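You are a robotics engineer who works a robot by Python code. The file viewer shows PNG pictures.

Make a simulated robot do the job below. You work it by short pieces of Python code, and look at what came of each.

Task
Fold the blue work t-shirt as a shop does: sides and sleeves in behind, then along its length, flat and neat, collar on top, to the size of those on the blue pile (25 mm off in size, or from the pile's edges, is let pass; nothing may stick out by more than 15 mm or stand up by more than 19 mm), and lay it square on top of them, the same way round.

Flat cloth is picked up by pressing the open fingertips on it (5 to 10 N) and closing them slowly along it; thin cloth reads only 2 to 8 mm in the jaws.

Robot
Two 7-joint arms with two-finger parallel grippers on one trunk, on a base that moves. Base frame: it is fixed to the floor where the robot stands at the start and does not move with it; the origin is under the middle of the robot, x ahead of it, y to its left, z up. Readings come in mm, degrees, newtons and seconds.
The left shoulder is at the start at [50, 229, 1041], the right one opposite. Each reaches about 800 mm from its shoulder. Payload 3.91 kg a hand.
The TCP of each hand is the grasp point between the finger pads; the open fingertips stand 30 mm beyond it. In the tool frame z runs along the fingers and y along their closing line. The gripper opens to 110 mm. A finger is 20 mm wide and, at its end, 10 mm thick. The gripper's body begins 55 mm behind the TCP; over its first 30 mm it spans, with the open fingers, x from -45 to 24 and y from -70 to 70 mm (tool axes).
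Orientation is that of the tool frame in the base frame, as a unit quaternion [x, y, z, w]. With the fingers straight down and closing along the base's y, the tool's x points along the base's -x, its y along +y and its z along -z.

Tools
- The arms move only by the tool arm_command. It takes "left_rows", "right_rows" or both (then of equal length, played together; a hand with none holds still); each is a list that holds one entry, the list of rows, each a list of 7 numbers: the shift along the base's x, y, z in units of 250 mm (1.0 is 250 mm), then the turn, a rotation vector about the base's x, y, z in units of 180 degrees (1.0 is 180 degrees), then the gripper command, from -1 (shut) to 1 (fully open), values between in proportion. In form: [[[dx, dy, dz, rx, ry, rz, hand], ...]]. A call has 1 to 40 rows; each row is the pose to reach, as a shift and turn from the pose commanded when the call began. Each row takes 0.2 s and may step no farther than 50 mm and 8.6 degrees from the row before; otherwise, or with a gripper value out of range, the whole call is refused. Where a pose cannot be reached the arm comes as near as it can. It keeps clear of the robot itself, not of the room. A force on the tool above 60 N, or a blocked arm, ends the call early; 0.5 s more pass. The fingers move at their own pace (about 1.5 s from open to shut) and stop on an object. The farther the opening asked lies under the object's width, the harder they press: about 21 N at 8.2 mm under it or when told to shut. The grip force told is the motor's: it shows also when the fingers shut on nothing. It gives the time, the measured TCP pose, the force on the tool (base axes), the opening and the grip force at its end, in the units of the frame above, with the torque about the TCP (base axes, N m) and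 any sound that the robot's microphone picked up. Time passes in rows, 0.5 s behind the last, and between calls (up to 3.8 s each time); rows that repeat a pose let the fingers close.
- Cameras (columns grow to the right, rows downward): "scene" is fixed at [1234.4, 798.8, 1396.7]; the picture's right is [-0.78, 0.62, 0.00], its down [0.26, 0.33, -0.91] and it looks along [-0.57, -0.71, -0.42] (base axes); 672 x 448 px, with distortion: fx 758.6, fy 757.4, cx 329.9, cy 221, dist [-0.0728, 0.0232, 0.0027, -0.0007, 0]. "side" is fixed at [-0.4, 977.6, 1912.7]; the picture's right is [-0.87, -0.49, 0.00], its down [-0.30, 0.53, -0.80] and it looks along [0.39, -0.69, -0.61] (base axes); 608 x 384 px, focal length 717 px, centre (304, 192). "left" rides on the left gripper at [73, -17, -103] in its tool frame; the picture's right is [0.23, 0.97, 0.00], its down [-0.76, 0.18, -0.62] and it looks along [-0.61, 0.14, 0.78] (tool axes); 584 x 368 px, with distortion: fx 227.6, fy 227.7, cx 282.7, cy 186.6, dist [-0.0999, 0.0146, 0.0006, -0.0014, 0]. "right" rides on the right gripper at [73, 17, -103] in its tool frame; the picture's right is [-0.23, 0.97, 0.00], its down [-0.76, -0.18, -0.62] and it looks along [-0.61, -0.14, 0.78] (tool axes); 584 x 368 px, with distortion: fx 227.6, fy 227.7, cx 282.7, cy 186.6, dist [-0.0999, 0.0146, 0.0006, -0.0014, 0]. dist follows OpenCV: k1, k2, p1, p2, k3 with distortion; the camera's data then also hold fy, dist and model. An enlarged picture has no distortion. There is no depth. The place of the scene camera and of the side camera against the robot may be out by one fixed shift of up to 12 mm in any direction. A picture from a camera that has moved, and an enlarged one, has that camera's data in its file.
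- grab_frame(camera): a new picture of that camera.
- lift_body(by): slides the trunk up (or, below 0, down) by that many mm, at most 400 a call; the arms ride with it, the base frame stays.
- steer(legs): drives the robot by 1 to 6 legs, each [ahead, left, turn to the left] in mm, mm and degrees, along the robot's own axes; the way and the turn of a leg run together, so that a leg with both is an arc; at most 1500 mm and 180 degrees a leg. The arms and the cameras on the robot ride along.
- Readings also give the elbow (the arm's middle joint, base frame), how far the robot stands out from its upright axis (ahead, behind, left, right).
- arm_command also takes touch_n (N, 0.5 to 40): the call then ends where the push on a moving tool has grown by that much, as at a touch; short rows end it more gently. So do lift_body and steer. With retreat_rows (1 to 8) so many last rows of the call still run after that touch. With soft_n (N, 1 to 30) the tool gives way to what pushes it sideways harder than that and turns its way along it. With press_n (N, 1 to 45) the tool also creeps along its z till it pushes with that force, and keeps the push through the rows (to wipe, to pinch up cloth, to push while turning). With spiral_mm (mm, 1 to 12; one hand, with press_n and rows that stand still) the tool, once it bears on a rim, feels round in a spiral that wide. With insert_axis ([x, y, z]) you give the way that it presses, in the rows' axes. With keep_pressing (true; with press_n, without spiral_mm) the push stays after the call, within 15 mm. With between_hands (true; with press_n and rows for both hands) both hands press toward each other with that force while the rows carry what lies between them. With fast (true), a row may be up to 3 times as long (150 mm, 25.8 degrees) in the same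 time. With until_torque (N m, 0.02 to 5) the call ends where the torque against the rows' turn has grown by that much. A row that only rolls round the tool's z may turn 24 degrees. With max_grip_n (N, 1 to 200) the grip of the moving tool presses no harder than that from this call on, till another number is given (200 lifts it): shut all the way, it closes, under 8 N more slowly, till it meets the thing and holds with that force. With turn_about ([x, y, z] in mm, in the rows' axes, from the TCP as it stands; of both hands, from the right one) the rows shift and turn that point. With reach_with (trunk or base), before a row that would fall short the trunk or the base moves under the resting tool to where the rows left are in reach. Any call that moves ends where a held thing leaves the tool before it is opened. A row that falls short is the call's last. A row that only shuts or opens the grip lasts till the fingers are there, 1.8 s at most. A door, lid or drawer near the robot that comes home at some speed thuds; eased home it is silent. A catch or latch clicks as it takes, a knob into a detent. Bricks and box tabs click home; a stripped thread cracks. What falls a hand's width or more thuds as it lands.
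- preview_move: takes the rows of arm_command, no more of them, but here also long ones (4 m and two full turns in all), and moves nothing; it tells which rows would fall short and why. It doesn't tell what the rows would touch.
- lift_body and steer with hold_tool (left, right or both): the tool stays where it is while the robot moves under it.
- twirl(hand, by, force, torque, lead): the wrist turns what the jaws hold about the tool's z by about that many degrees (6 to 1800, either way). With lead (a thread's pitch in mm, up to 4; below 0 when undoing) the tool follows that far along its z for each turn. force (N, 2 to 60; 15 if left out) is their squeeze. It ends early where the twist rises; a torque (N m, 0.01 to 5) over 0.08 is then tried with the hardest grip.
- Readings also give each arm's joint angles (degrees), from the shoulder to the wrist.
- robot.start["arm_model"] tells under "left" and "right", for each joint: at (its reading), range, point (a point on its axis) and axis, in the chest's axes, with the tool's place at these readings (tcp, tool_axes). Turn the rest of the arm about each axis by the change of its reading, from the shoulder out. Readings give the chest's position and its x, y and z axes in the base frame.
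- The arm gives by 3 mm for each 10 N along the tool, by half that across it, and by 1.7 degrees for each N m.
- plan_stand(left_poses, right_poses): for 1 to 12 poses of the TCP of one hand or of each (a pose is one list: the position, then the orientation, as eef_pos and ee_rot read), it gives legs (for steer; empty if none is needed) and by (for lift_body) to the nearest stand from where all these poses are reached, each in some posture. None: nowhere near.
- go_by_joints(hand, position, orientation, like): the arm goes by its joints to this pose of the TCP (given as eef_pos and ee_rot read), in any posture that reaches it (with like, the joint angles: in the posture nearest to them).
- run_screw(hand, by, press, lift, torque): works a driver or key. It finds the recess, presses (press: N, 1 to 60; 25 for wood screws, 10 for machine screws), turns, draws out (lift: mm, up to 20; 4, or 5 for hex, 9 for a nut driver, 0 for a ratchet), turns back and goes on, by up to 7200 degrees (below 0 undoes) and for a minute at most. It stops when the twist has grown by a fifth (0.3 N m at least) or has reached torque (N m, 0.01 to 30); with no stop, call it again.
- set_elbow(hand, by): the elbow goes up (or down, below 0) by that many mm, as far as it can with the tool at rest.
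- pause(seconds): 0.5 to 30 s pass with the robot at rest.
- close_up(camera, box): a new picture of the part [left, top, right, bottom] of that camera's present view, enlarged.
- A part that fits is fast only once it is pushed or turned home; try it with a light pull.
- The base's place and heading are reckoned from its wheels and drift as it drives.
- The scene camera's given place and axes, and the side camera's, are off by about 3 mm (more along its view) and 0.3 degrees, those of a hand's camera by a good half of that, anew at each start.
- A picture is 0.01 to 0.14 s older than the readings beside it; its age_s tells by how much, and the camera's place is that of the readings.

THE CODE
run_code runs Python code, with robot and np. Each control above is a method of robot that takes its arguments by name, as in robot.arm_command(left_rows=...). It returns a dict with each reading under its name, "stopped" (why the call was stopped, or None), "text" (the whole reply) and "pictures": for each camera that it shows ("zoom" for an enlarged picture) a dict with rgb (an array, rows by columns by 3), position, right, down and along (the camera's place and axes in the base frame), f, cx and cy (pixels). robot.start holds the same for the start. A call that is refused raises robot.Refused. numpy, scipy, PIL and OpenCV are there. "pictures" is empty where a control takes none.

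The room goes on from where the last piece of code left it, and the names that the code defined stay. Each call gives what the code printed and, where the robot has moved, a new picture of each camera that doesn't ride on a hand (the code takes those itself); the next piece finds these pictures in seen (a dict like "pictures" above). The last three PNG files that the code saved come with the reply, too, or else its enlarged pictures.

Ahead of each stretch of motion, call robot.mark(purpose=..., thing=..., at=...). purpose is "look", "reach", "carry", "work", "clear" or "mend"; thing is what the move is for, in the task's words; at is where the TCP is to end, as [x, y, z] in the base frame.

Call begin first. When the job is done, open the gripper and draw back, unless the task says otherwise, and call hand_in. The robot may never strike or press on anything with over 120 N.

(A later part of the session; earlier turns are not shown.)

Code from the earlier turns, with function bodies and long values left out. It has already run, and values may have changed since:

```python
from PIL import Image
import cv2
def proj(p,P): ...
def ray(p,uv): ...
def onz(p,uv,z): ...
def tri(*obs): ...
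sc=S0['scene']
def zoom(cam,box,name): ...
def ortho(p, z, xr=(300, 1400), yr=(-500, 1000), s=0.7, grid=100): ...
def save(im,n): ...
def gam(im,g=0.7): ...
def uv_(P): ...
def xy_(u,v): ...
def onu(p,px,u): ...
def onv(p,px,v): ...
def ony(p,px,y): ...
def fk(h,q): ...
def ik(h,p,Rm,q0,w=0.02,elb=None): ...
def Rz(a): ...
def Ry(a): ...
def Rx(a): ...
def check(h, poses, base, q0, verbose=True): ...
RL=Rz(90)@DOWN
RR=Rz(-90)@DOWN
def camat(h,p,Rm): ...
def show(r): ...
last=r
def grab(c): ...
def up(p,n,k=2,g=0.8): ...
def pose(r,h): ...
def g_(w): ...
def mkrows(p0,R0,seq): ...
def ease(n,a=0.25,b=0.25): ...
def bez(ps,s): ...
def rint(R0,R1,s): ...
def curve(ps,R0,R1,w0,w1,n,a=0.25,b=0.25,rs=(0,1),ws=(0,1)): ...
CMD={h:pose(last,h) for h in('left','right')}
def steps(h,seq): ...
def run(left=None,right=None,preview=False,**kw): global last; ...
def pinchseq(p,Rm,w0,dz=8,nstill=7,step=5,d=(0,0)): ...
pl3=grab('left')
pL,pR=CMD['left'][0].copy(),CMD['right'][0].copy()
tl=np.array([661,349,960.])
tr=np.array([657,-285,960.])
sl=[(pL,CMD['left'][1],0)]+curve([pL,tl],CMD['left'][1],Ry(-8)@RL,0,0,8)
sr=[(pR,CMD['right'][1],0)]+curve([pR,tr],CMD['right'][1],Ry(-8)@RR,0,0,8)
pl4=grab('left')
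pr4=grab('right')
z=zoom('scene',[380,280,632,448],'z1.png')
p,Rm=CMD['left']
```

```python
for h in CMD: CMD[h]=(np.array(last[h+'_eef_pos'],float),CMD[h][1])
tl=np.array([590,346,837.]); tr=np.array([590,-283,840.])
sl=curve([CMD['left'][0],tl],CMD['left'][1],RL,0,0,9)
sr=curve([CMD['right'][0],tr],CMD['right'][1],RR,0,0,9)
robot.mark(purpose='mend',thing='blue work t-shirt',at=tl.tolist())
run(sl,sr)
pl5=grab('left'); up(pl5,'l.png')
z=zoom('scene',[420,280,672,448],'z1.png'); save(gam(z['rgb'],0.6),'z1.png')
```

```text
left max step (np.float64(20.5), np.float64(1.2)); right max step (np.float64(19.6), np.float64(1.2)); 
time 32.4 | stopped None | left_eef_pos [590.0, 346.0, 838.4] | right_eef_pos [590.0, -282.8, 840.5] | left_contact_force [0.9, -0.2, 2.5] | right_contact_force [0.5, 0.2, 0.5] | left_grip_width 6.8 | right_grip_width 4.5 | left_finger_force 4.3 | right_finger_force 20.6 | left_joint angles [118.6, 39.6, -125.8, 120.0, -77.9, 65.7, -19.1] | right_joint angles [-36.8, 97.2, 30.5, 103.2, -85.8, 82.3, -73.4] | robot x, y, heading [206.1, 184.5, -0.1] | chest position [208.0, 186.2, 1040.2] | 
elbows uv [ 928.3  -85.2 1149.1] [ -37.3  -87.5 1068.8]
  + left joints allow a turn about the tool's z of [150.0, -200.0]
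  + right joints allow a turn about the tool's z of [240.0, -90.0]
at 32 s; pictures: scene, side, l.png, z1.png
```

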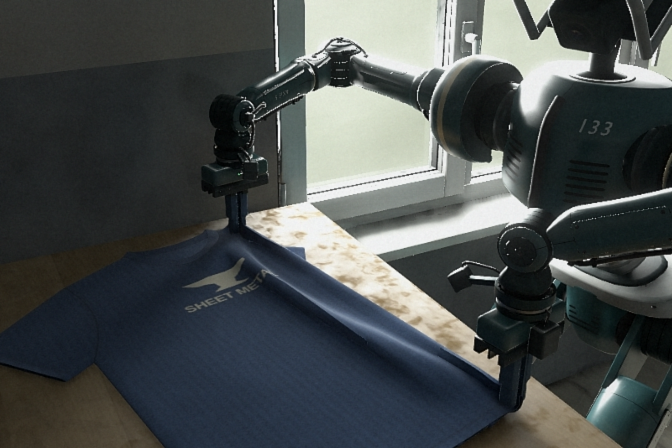

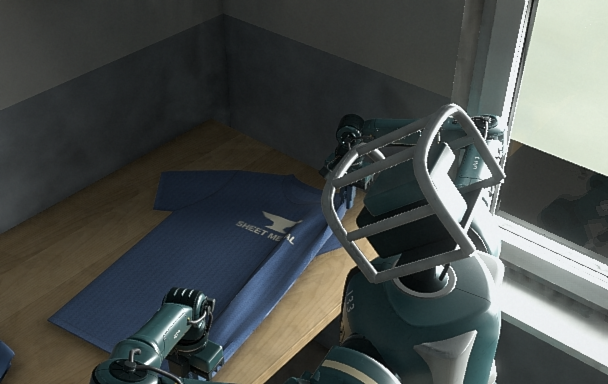

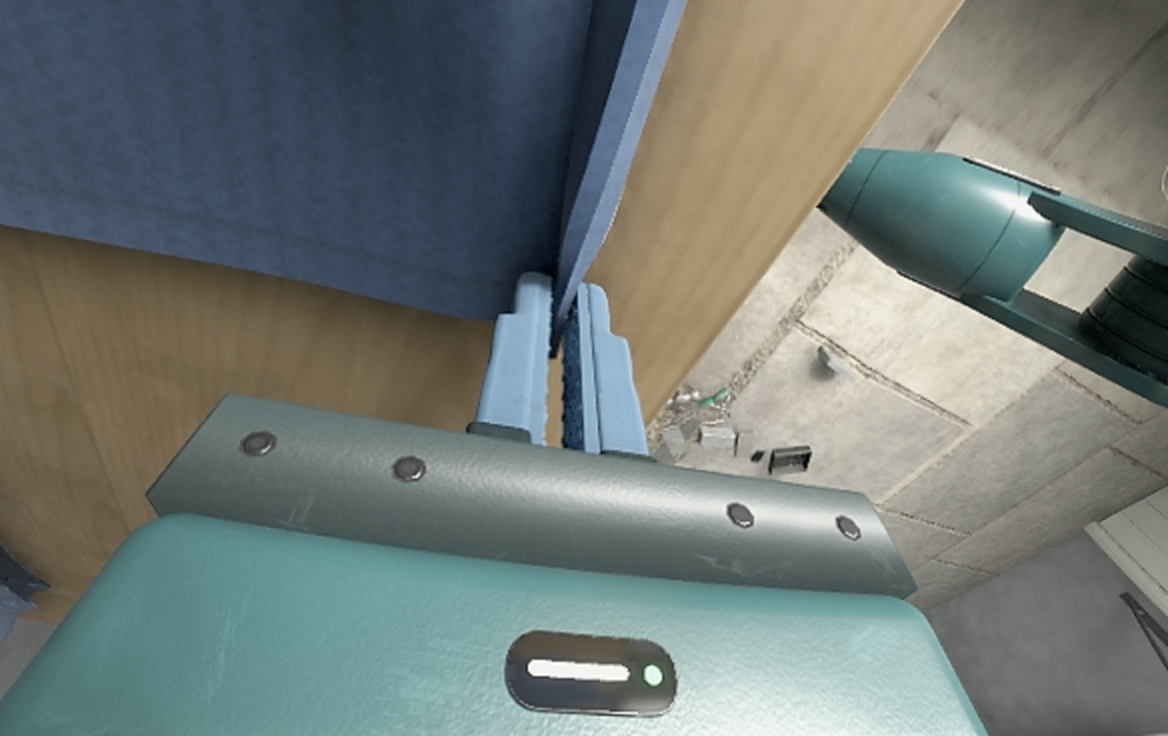

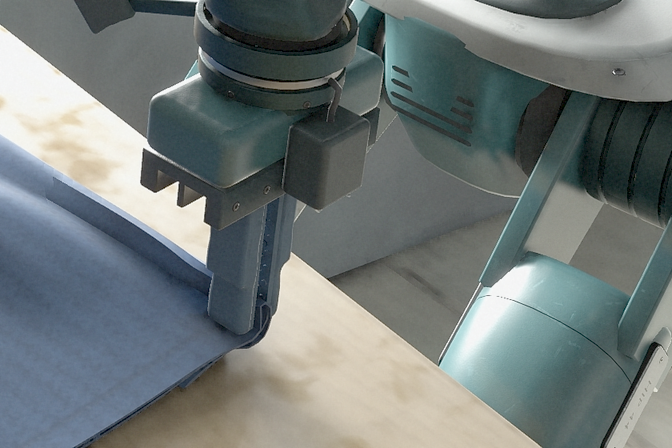

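```python
p,Rm=CMD['left']
r=run([(p,Rm,16),(p,Rm,0),(p,Rm,0),(p,Rm,0)],None)
pl5=grab('left'); up(pl5,'l.png')
z=zoom('scene',[460,360,592,448],'z1.png'); save(gam(z['rgb'],0.6),'z1.png')
```

```text
left max step (0, 0); 
time 33.9 | stopped None | left_eef_pos [589.8, 345.9, 838.0] | right_eef_pos [590.0, -282.9, 840.7] | left_contact_force [0.6, -0.5, 2.5] | right_contact_force [0.3, 0.1, 0.7] | left_grip_width 4.2 | right_grip_width 4.5 | left_finger_force 21.5 | right_finger_force 20.7 | left_joint angles [118.6, 39.6, -125.8, 120.1, -78.1, 65.5, -18.9] | right_joint angles [-36.8, 97.2, 30.5, 103.2, -85.8, 82.3, -73.4] | robot x, y, heading [206.1, 184.5, -0.1] | chest position [208.0, 186.3, 1040.1] | 
elbows uv [ 929.6  -85.3 1149.2] [ -37.3  -87.5 1068.8]
  + left_mean force [0.51, -0.43, 1.79]
  + right_mean force [0.44, 0.06, 0.61]
  + left joints allow a turn about the tool's z of [150.0, -200.0]
at 34 s; pictures: scene, side, l.png, z1.png
```

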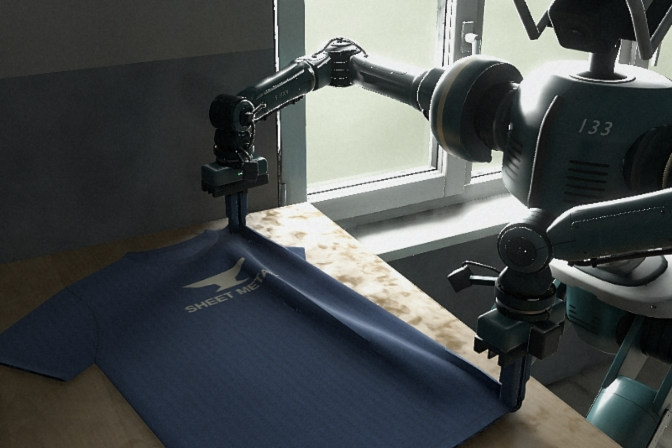

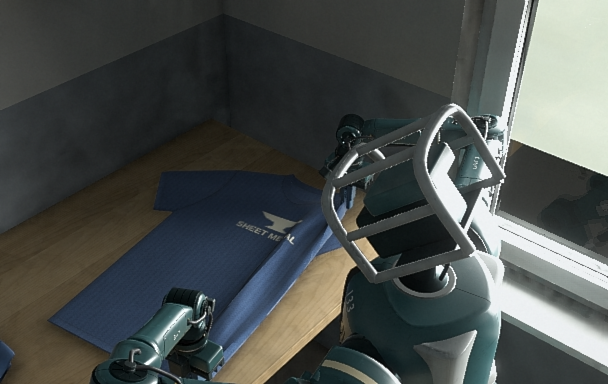

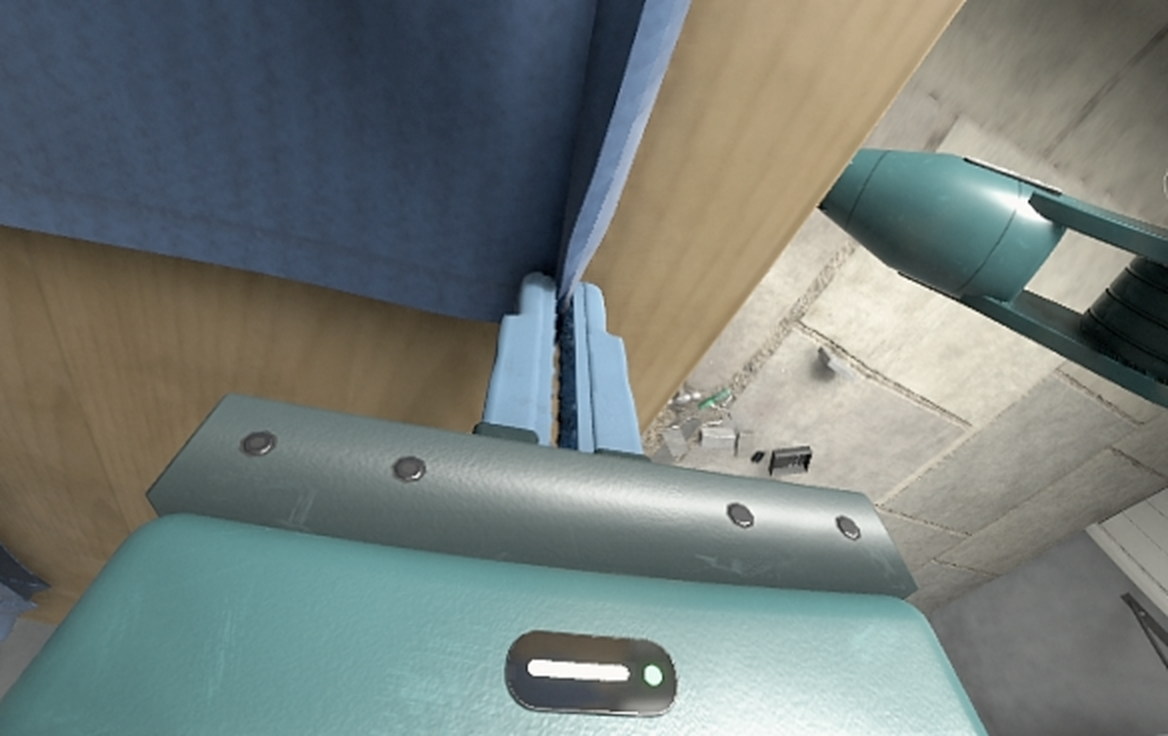

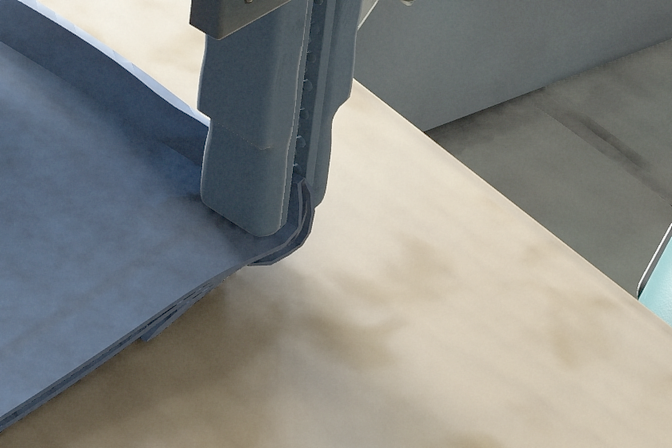

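```python
save(gam(ortho(pl4,821,xr=(850,1300),yr=(360,800),s=2,grid=50)),'o1.png')
def chk(h,seq,every=3):
    b=last['robot x, y, heading']; c=last['chest position']
    return check(h,[(p,Rm) for p,Rm,w in seq[every-1::every]],(c[0],c[1],b[2],c[2]),last[h+'_joint angles'])
top_l=np.array([630,379,1365.]); top_r=np.array([630,-255,1365.])
sl=curve([CMD['left'][0],CMD['left'][0]+[40,10,150],top_l],RL,Ry(-40)@RL,0,0,24)
sr=curve([CMD['right'][0],CMD['right'][0]+[40,5,150],top_r],RR,Ry(-40)@RR,0,0,24)
chk('left',sl); chk('right',sr)
run(sl,sr,preview=True)
```

```text
left [595.3 347.4 858.5] err 0.0 0.0 q [ 121.   40. -125.  120.  -77.   67.  -19.] elbow uv [ 931.  -94. 1158.] d 338
left [607.1 351.6 923.7] err 0.0 0.0 q [ 129.   43. -121.  120.  -73.   73.  -22.] elbow uv [ 936. -119. 1182.] d 341
left [ 617.3  357.2 1011.6] err 0.0 0.0 q [ 138.   44. -115.  116.  -68.   80.  -25.] elbow uv [ 936. -148. 1208.] d 356
left [ 623.6  362.7 1099.8] err 0.0 0.0 q [ 145.   43. -111.  109.  -65.   87.  -30.] elbow uv [ 928. -169. 1231.] d 387
left [ 627.4  368.2 1188.1] err 0.0 0.0 q [ 151.   41. -107.   98.  -64.   93.  -35.] elbow uv [ 913. -183. 1254.] d 429
left [ 629.4  373.6 1276.6] err 0.0 0.0 q [ 156.   36. -104.   85.  -65.   98.  -43.] elbow uv [ 888. -191. 1278.] d 478
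left [ 630.   377.7 1342.9] err 0.0 0.0 q [ 158.   30. -103.   71.  -66.  100.  -50.] elbow uv [ 862. -192. 1297.] d 520
left [ 630.  379. 1365.] err 0.0 0.0 q [ 159.   28. -103.   66.  -67.  101.  -53.] elbow uv [ 850. -192. 1303.] d 534
right [ 595.2 -282.2  861.4] err 0.0 0.0 q [-34.  97.  32. 103. -86.  85. -73.] elbow uv [ -38.  -89. 1069.] d 410
right [ 607.1 -279.5  926.3] err 0.0 0.0 q [-28.  97.  37. 103. -84.  90. -73.] elbow uv [ -38.  -91. 1077.] d 411
right [ 617.3 -275.2 1013.6] err 0.0 0.0 q [-22. 101.  42. 100. -80.  95. -73.] elbow uv [ -33.  -90. 1102.] d 423
right [ 623.6 -270.5 1101.4] err 0.0 0.0 q [-17. 107.  47.  93. -76.  98. -74.] elbow uv [ -22.  -88. 1138.] d 447
right [ 627.4 -265.5 1189.2] err 0.0 0.0 q [-15. 115.  52.  83. -72.  99. -76.] elbow uv [  -3.  -87. 1180.] d 482
right [ 629.4 -260.3 1277.1] err 0.0 0.0 q [-14. 125.  56.  69. -69. 101. -81.] elbow uv [  26.  -84. 1223.] d 525
right [ 630.  -256.3 1343. ] err 0.0 0.0 q [-15. 134.  58.  54. -68. 102. -87.] elbow uv [  60.  -80. 1257.] d 561
right [ 630. -255. 1365.] err 0.0 0.0 q [-15. 137.  59.  48. -68. 102. -89.] elbow uv [  75.  -77. 1268.] d 574
left max step (np.float64(29.5), np.float64(2.2)); right max step (np.float64(29.4), np.float64(2.2)); every row is in reach
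at 34 s; pictures: scene, side, o1.png
```

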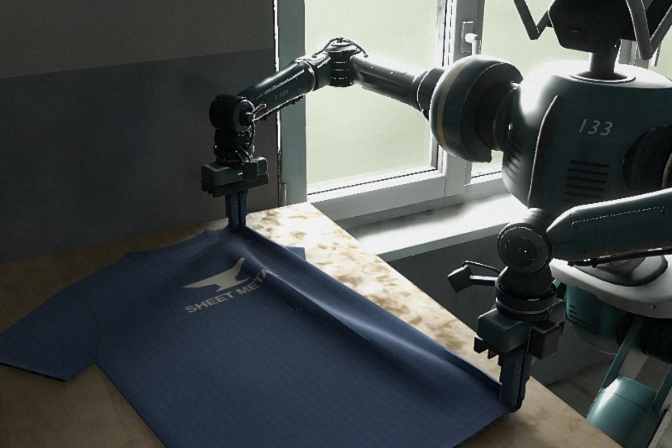

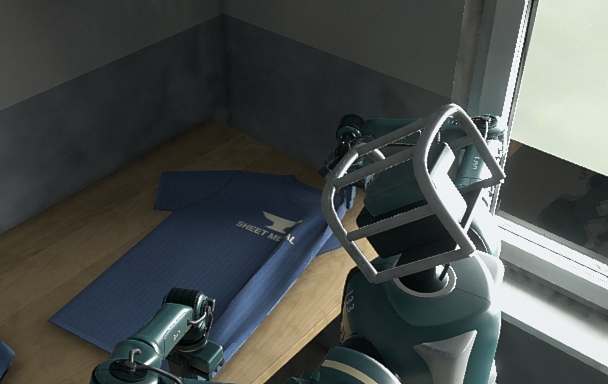

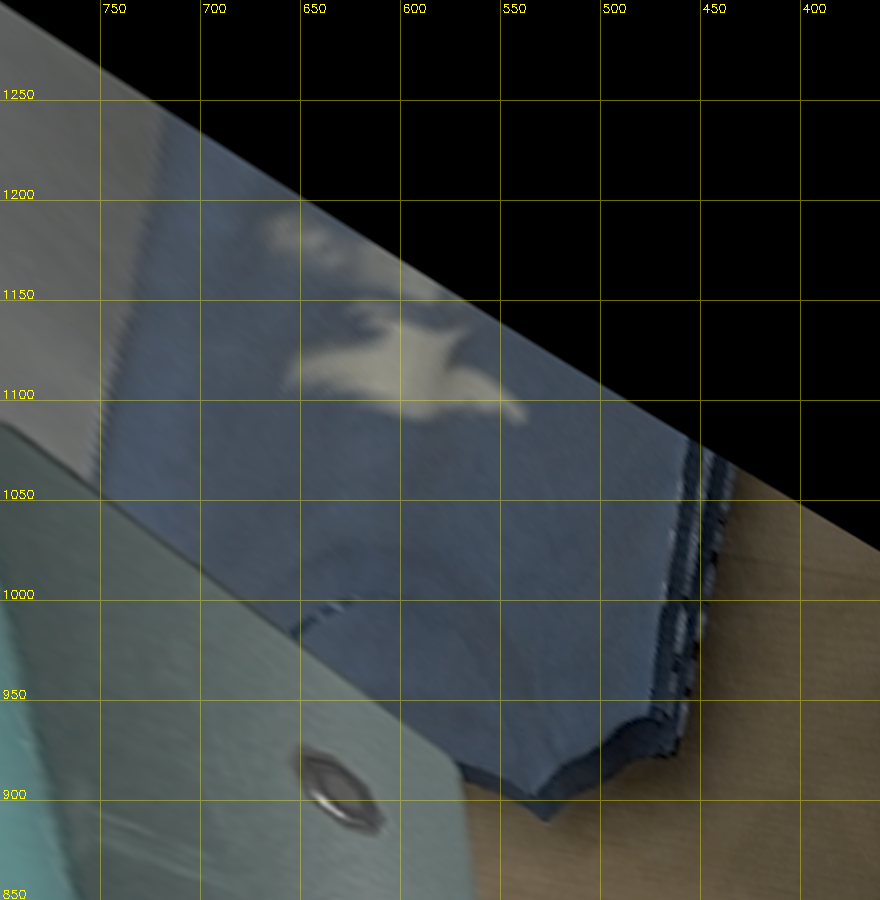

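```python
top_l=np.array([625,378,1355.]); top_r=np.array([625,-257,1355.])
sl=curve([CMD['left'][0],CMD['left'][0]+[40,10,150],top_l],RL,Ry(-40)@RL,0,0,24)
sr=curve([CMD['right'][0],CMD['right'][0]+[40,5,150],top_r],RR,Ry(-40)@RR,0,0,24)
robot.mark(purpose='work',thing='blue work t-shirt',at=top_l.tolist())
run(sl,sr)
pl6=grab('left'); pr6=grab('right'); up(pl6,'l.png'); up(pr6,'r.png')
```

```text
left max step (np.float64(29.0), np.float64(2.2)); right max step (np.float64(28.8), np.float64(2.2)); 
time 39.6 | stopped None | left_eef_pos [624.7, 378.0, 1354.9] | right_eef_pos [624.4, -257.3, 1355.3] | left_contact_force [0.3, -1.7, -1.6] | right_contact_force [0.3, 1.2, -1.3] | left_grip_width 3.8 | right_grip_width 4.3 | left_finger_force 21.1 | right_finger_force 20.8 | left_joint angles [159.1, 29.7, -102.7, 70.2, -67.1, 101.0, -50.1] | right_joint angles [-14.1, 134.3, 59.5, 53.2, -68.6, 102.0, -87.0] | robot x, y, heading [206.1, 184.5, -0.1] | chest position [208.0, 186.1, 1041.0] | 
elbows uv [ 859.7 -195.1 1300.2] [  61.4  -83.2 1260. ]
  + left joints allow a turn about the tool's z of [120.0, -220.0]
  + right joints allow a turn about the tool's z of [270.0, -80.0]
at 40 s; pictures: scene, side, l.png, r.png
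```

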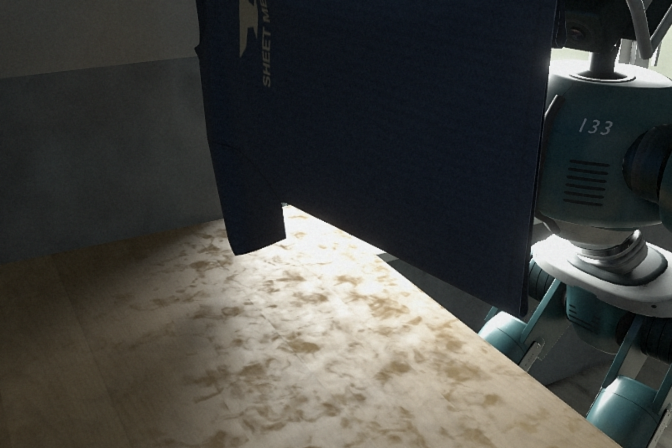

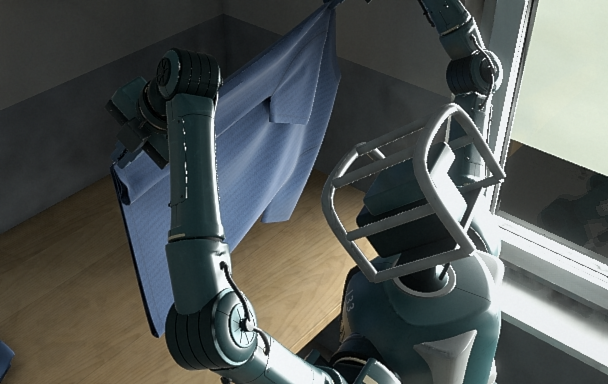

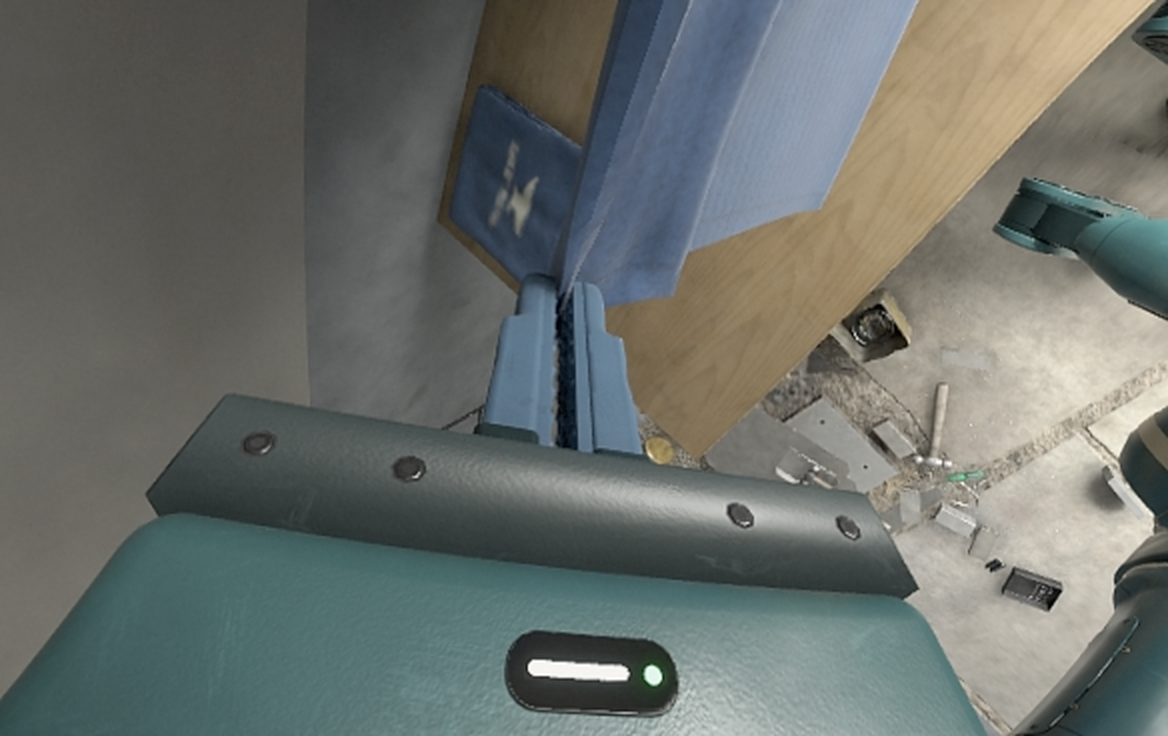

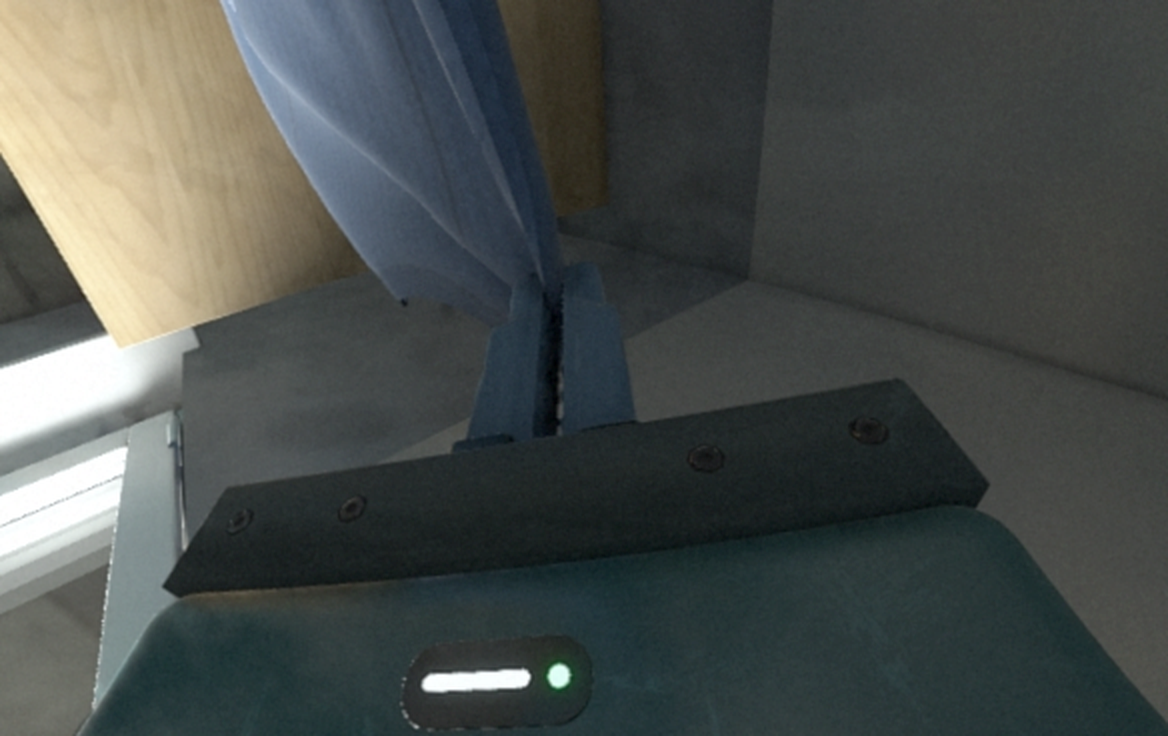

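```python
sc6=seen['scene']; sd6=seen['side']
for n,obs in dict(tip=[(sc6,(235,255)),(sd6,(289,221))],cuff=[(sc6,(286,238)),(sd6,(262,222))],hem=[(sc6,(524,315)),(sd6,(156,337)),(pl6,(411,104.5))]).items():
    X,e=tri(*obs); print(n,X,e)
def onx(p,px,x):
    d=ray(p,px); t=(x-p['position'][0])/d[0]; return p['position']+t*d
print('armpit',onx(sc6,(283,203),630),'neck',onx(sc6,(195,47),630))
zp6=zoom('left',[205,30,305,150],'z1.png'); save(gam(zp6['rgb'],0.7),'z1.png')
save(gam(ortho(zp6,826,xr=(900,1400),yr=(350,800),s=2,grid=50)),'o1.png')
z=zoom('side',[90,0,370,345],'z2.png'); save(gam(z['rgb'],0.7),'z2.png')
```

```text
tip [ 676.4 -144.   835.5] [array([1.4, 2.2]), array([ 0.1, -1.7])]
cuff [668.8 -16.6 918.4] [array([-1.1, -1.6]), array([-0.1,  1.3])]
hem [632.  380.  963.6] [array([-0.2, -0.9]), array([0.2, 0.8]), array([-0.5, -0.3])]
armpit [630.  -75.3 941.1] neck [ 630.  -318.3 1140.6]
at 40 s; pictures: z1.png, o1.png, z2.png
```

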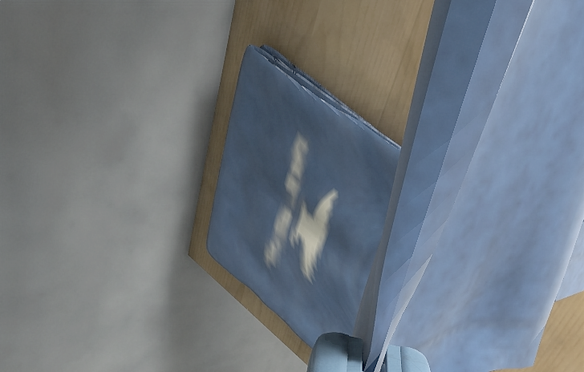

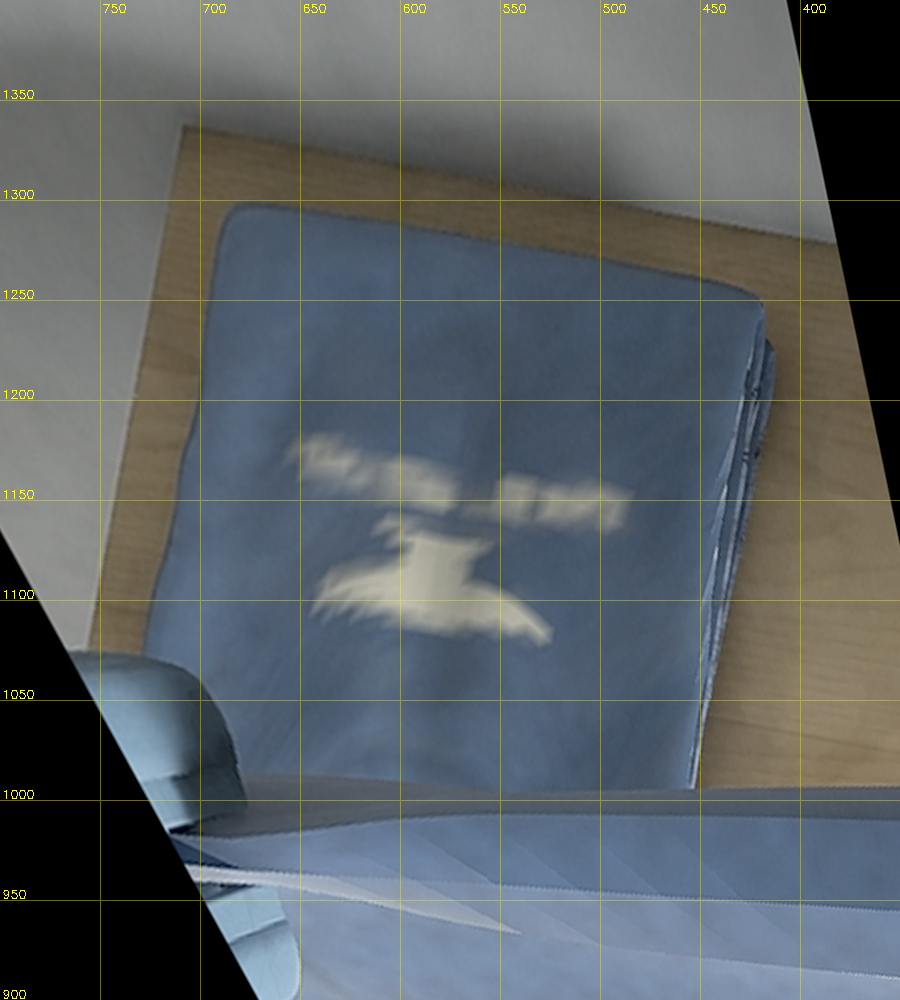

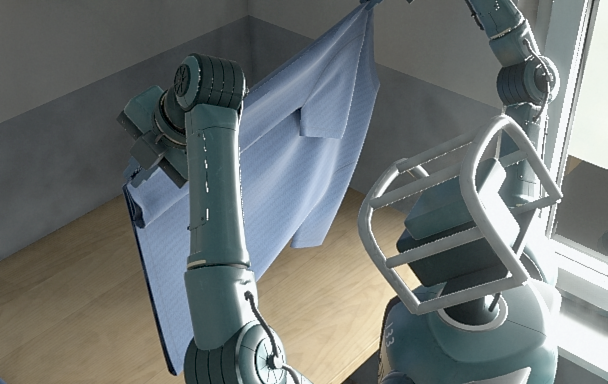

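```python
from scipy.interpolate import PchipInterpolator
def tippath(pts,n,a=0.2,b=0.2):
    # pts rows: anything; smooth interpolation by arc length of first 3 columns
    pts=np.array(pts,float); L=np.r_[0,np.cumsum(np.linalg.norm(np.diff(pts[:,:3],axis=0),axis=1))]
    f=PchipInterpolator(L,pts); return f(ease(n,a,b)*L[-1])
def tipseq(path,R0,y,w=0):
    out=[]
    for x,dy,z,t in path:
        Rm=Ry(-t)@R0; out.append((np.array([x,y+dy,z])-30*Rm[:,2],Rm,w))
    return out
t0=CMD['left'][0]+30*CMD['left'][1][:,2]; print(t0)
path=tippath([(t0[0],0,t0[2],40),(655,0,1300,41),(705,0,1273,42),(800,0,1175,46),(850,0,1133,48),(912,0,1067,50)],28)
sl=tipseq(path,RL,378); sr=tipseq(path,RR,-257)
chk('right',sr,7)
if 'every row' in run(sl,sr,preview=True):
    robot.mark(purpose='work',thing='blue work t-shirt',at=sl[-1][0].tolist())
    run(sl,sr)
    pl7=grab('left'); pr7=grab('right'); up(pl7,'l.png'); up(pr7,'r.png')
```

```text
[ 644.3  378.  1332. ]
right [ 667.6 -257.  1304.2] err 0.0 0.0 q [-18. 128.  58.  64. -71.  92. -83.] elbow uv [  40.  -71. 1234.] d 539
right [ 754.  -257.  1222.1] err 0.0 0.0 q [-29. 126.  56.  69. -73.  74. -81.] elbow uv [  37.  -38. 1205.] d 526
right [ 840.9 -257.  1140. ] err 0.0 0.0 q [-45. 129.  56.  64. -74.  57. -82.] elbow uv [  58.    8. 1181.] d 539
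right [ 889.  -257.  1086.3] err 0.0 0.0 q [-55. 133.  57.  56. -72.  48. -85.] elbow uv [  79.   41. 1160.] d 557
left max step (np.float64(18.5), np.float64(0.5)); right max step (np.float64(18.5), np.float64(0.5)); every row is in reach
left max step (np.float64(18.5), np.float64(0.5)); right max step (np.float64(18.5), np.float64(0.5)); 
time 46.0 | stopped None | left_eef_pos [889.0, 377.7, 1086.2] | right_eef_pos [888.0, -257.4, 1086.8] | left_contact_force [0.1, -1.3, -1.0] | right_contact_force [0.3, 1.0, -1.1] | left_grip_width 3.8 | right_grip_width 4.2 | left_finger_force 21.2 | right_finger_force 21.0 | left_joint angles [124.0, 28.8, -116.1, 72.8, -94.7, 54.0, -41.1] | right_joint angles [-54.9, 133.3, 56.6, 55.8, -70.8, 48.5, -85.6] | robot x, y, heading [206.1, 184.5, -0.1] | chest position [208.0, 186.1, 1040.9] | 
elbows uv [ 880.9  -63.6 1189.9] [  80.3   40.5 1161. ]
  + left joints allow a turn about the tool's z of [130.0, -210.0]
  + right joints allow a turn about the tool's z of [270.0, -90.0]
at 47 s; pictures: scene, side, l.png, r.png
```

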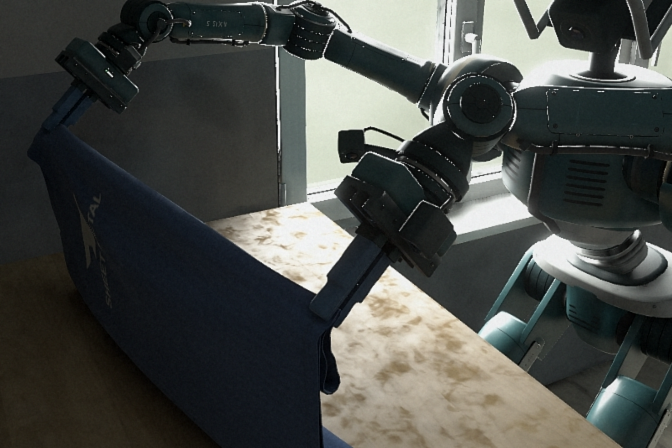

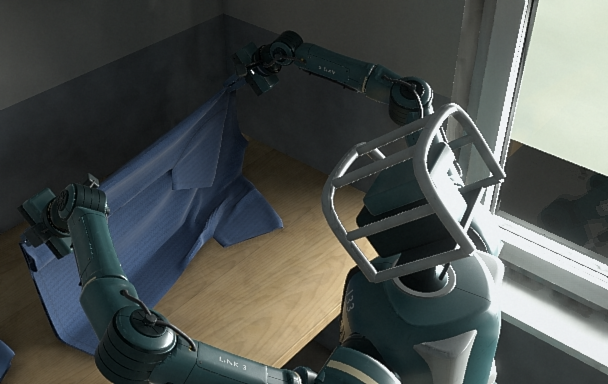

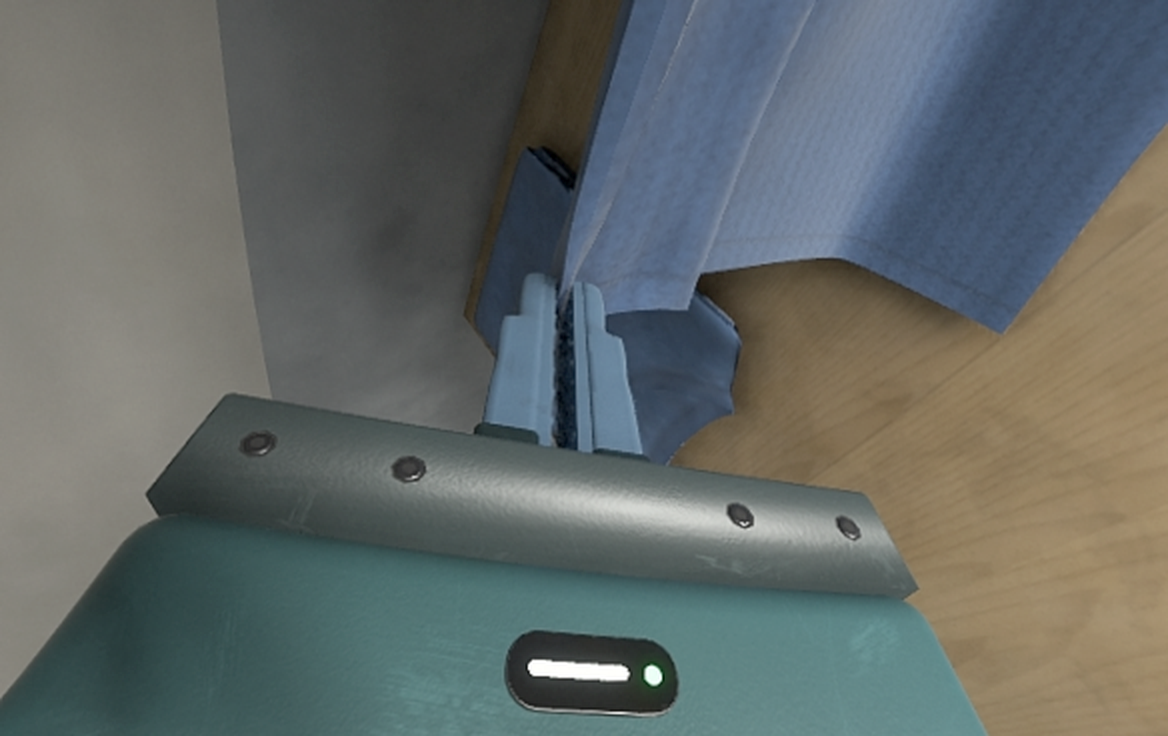

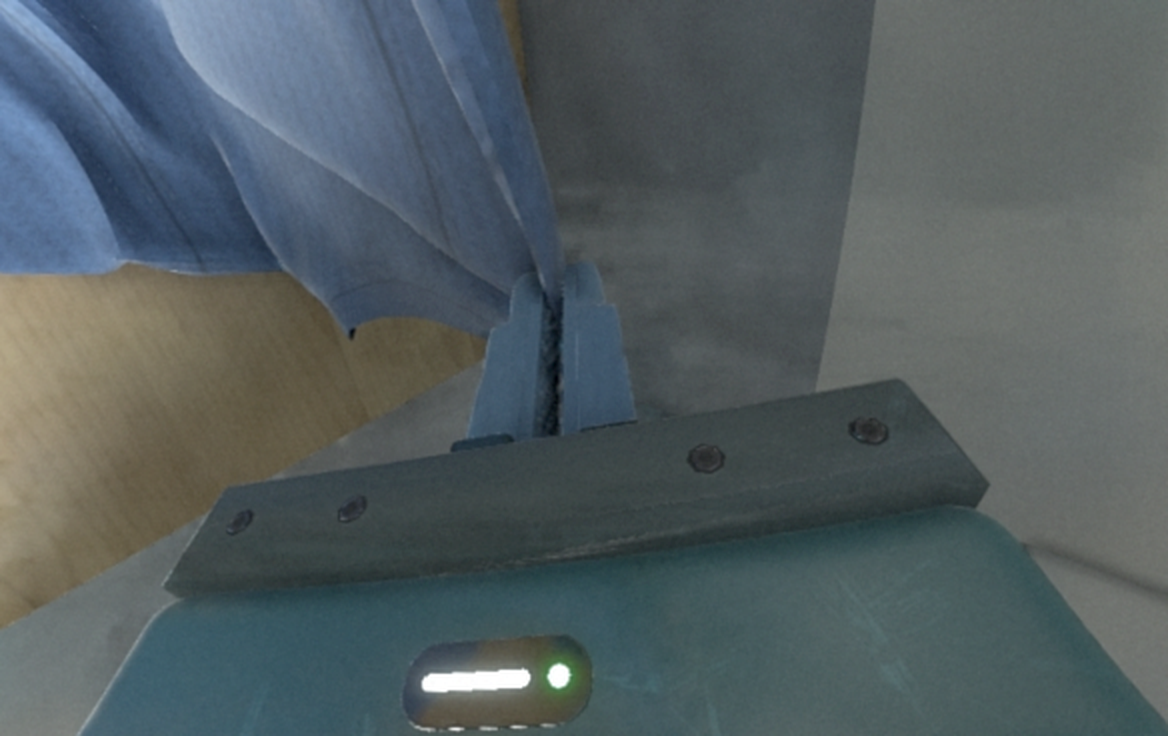

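```python
z7=zoom('side',[140,130,320,280],'z1.png'); save(gam(z7['rgb'],0.7),'z1.png')
save(gam(ortho(z7,799,xr=(600,1100),yr=(-400,200),s=1.6,grid=50)),'o1.png')
z=zoom('scene',[0,100,400,448],'z2.png'); save(gam(z['rgb'],0.5),'z2.png')
print('hem corner',onz(pl7,(502,166.5),799),'edge',onz(pl7,(583,66),799),'bend',onz(pl7,(418,129),803))
sd7=seen['side']
print('side',onz(sd7,(160,304),799),onz(sd7,(213,237),799),onz(sd7,(223,246),799),onz(sd7,(284,226),799))
```

```text
hem corner [791.9 378.5 799. ] edge [797.2 259.2 799. ] bend [905.3 388.1 803. ]
side [794.4 198.3 799. ] [822.8 -35.8 799. ] [783.8 -21.1 799. ] [ 697.1 -153.7  799. ]
at 47 s; pictures: z1.png, o1.png, z2.png
```

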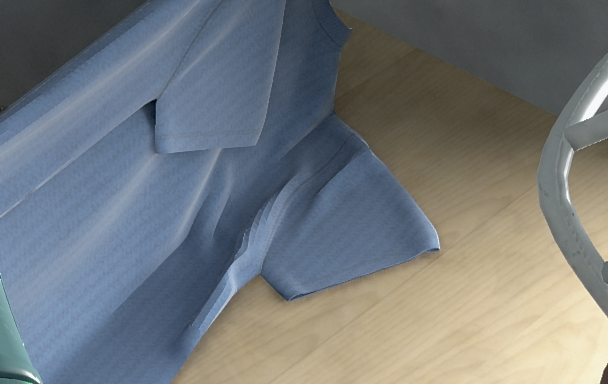

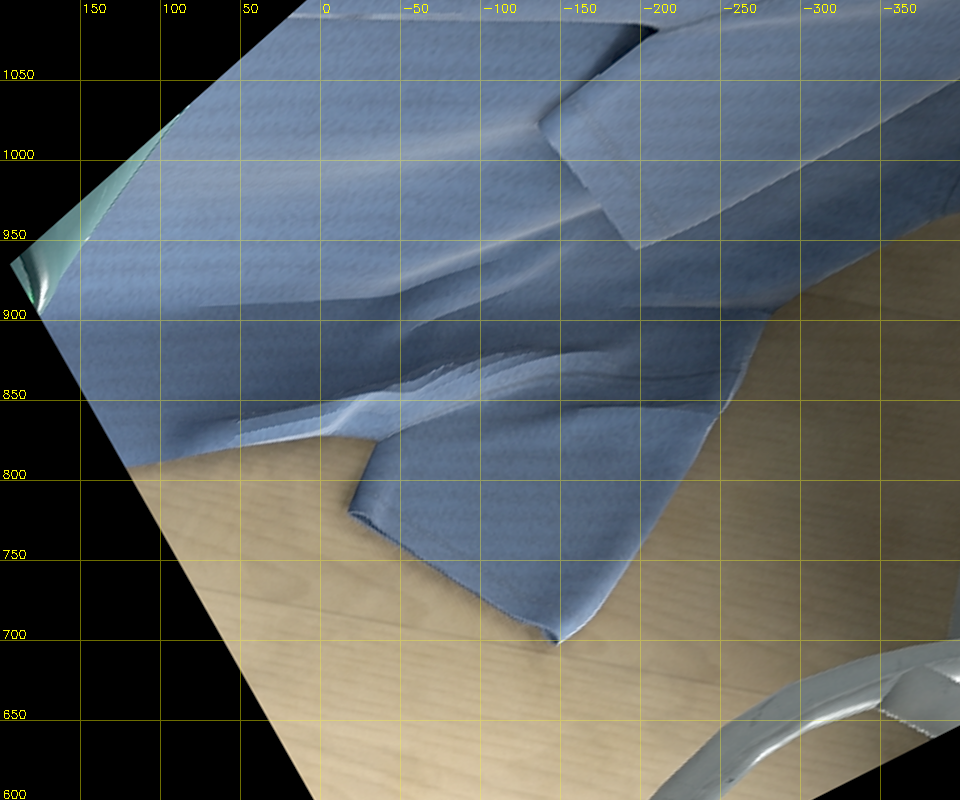

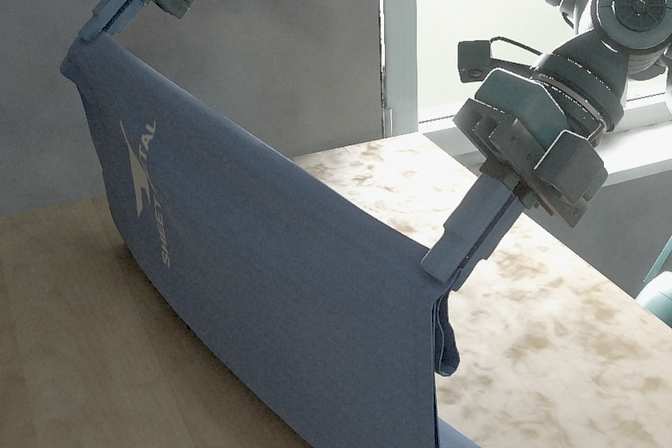

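```python
sc7=seen['scene']
def shifted(p,d):
    q=dict(p); q['position']=p['position']-np.array(d); return q
A=shifted(sc,[-0.1,-0.1,0]); B=shifted(sc7,[208,186.1,0])
for n,(a,b) in dict(ringtip=((535,205),(531,252)),ringscrew=((620.5,233),(644,294.5)),chestgrille=((565,125),(587,181)),thighL_top=((597,295),(627,378)),thighR=((490,250),(500,315))).items():
    X,e=tri((A,a),(B,b)); print(n,X,e)
z=zoom('scene',[470,130,672,448],'z2.png'); save(gam(z['rgb'],0.6),'z2.png')
print('chest front',ony(B,(503,150),0),ony(B,(545,200),60))
for nm,p,q in [('pl6 knee',pl6,(498,110)),('pl3 thigh',pl3,(480,148))]: print(nm,ony(p,q,186+125)-[208,186,0])
```

```text
ringtip [-292.5 -287.9  619. ] [array([-5.8, -0.4]), array([6.6, 0.6])]
ringscrew [-239.8    4.7  661.5] [array([-0.7,  0.3]), array([ 0.8, -0.2])]
chestgrille [ 92.5  43.9 991.2] [array([ 0.2, -0.1]), array([-0.3,  0.1])]
thighL_top [ 19.5 123.7 649.7] [array([ 2.2, -0.7]), array([-2.7,  0.8])]
thighR [  22.2 -145.5  642.9] [array([ 2.9, -0.4]), array([-3.5,  0.5])]
chest front [ 239.1    0.  1058.6] [215.2  60.  998.7]
pl6 knee [ 349.2  125.  1337.4]
pl3 thigh [314.1 125.  798.9]
at 47 s; pictures: z2.png
```

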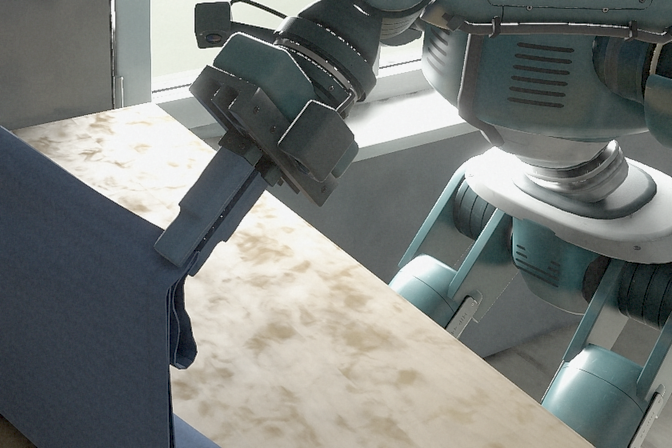

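```python
base=np.array([208,186,0])
X,e=tri((pl4,(534,104)),(pl5,(515,99)),(pl3,(514,114))); print('plate tip',X-base,e)
X,e=tri((pl4,(459,72)),(pl4,(459,72)),(pl5,(420,77))); print('thigh low',X-base,e)
# overlay of a test cylinder round the robot axis at table height
im=np.array(Image.fromarray(gam(sc7['rgb'],0.6)).resize((1344,896),Image.LANCZOS))
for z,col in[(780,(255,0,0)),(650,(0,255,0)),(450,(0,0,255))]:
    for x in(-100,0,100,200):
        P=[[208+x,186+y,z] for y in(-150,0,150)]
        q=(proj(sc7,P)*2).astype(np.int32); cv2.polylines(im,[q],False,col,1); cv2.putText(im,str(x),tuple(map(int,q[0])),0,0.45,col,1)
save(im[200:,700:],'z2.png')
```

```text
plate tip [-77.5  98.6 502.6] [array([-5.2,  3. ]), array([-11.4,  -0. ]), array([16.5, -2.9])]
thigh low [335.9  90.7 849.6] [array([-4.1,  0.3]), array([-4.1,  0.3]), array([16.8, -1.5])]
at 47 s; pictures: z2.png
```

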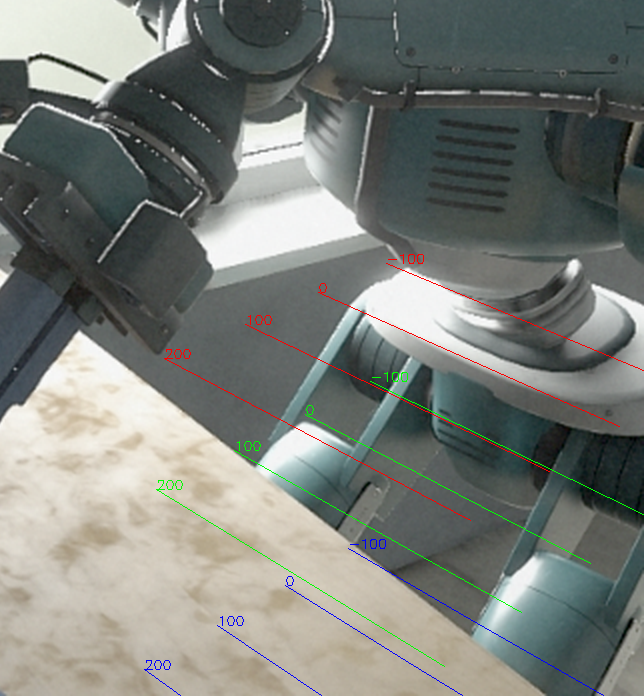

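```python
def sync():
    for h in CMD: CMD[h]=pose(last,h)
robot.mark(purpose='work',thing='blue work t-shirt',at=[969,378,1086])
last=robot.steer(legs=[[80,0,0]]); show(last); sync()
pl8=grab('left'); pr8=grab('right'); up(pl8,'l.png'); up(pr8,'r.png')
z8=zoom('side',[110,130,290,280],'z1.png'); save(gam(z8['rgb'],0.7),'z1.png')
```

```text
time 48.0 | stopped None | left_eef_pos [967.3, 377.4, 1086.2] | right_eef_pos [966.4, -257.5, 1086.4] | left_contact_force [-0.1, -1.5, -1.5] | right_contact_force [0.2, 1.2, -1.3] | left_grip_width 3.8 | right_grip_width 4.2 | left_finger_force 21.1 | right_finger_force 21.1 | left_joint angles [124.0, 28.8, -116.1, 72.8, -94.7, 54.1, -41.1] | right_joint angles [-54.9, 133.3, 56.6, 55.8, -70.8, 48.5, -85.6] | robot x, y, heading [287.4, 188.9, -0.2] | chest position [286.6, 186.0, 1041.1] | 
elbows uv [ 895.6   12.9 1191. ] [  95.   117.2 1160.9]
at 49 s; pictures: scene, side, l.png, r.png, z1.png
```

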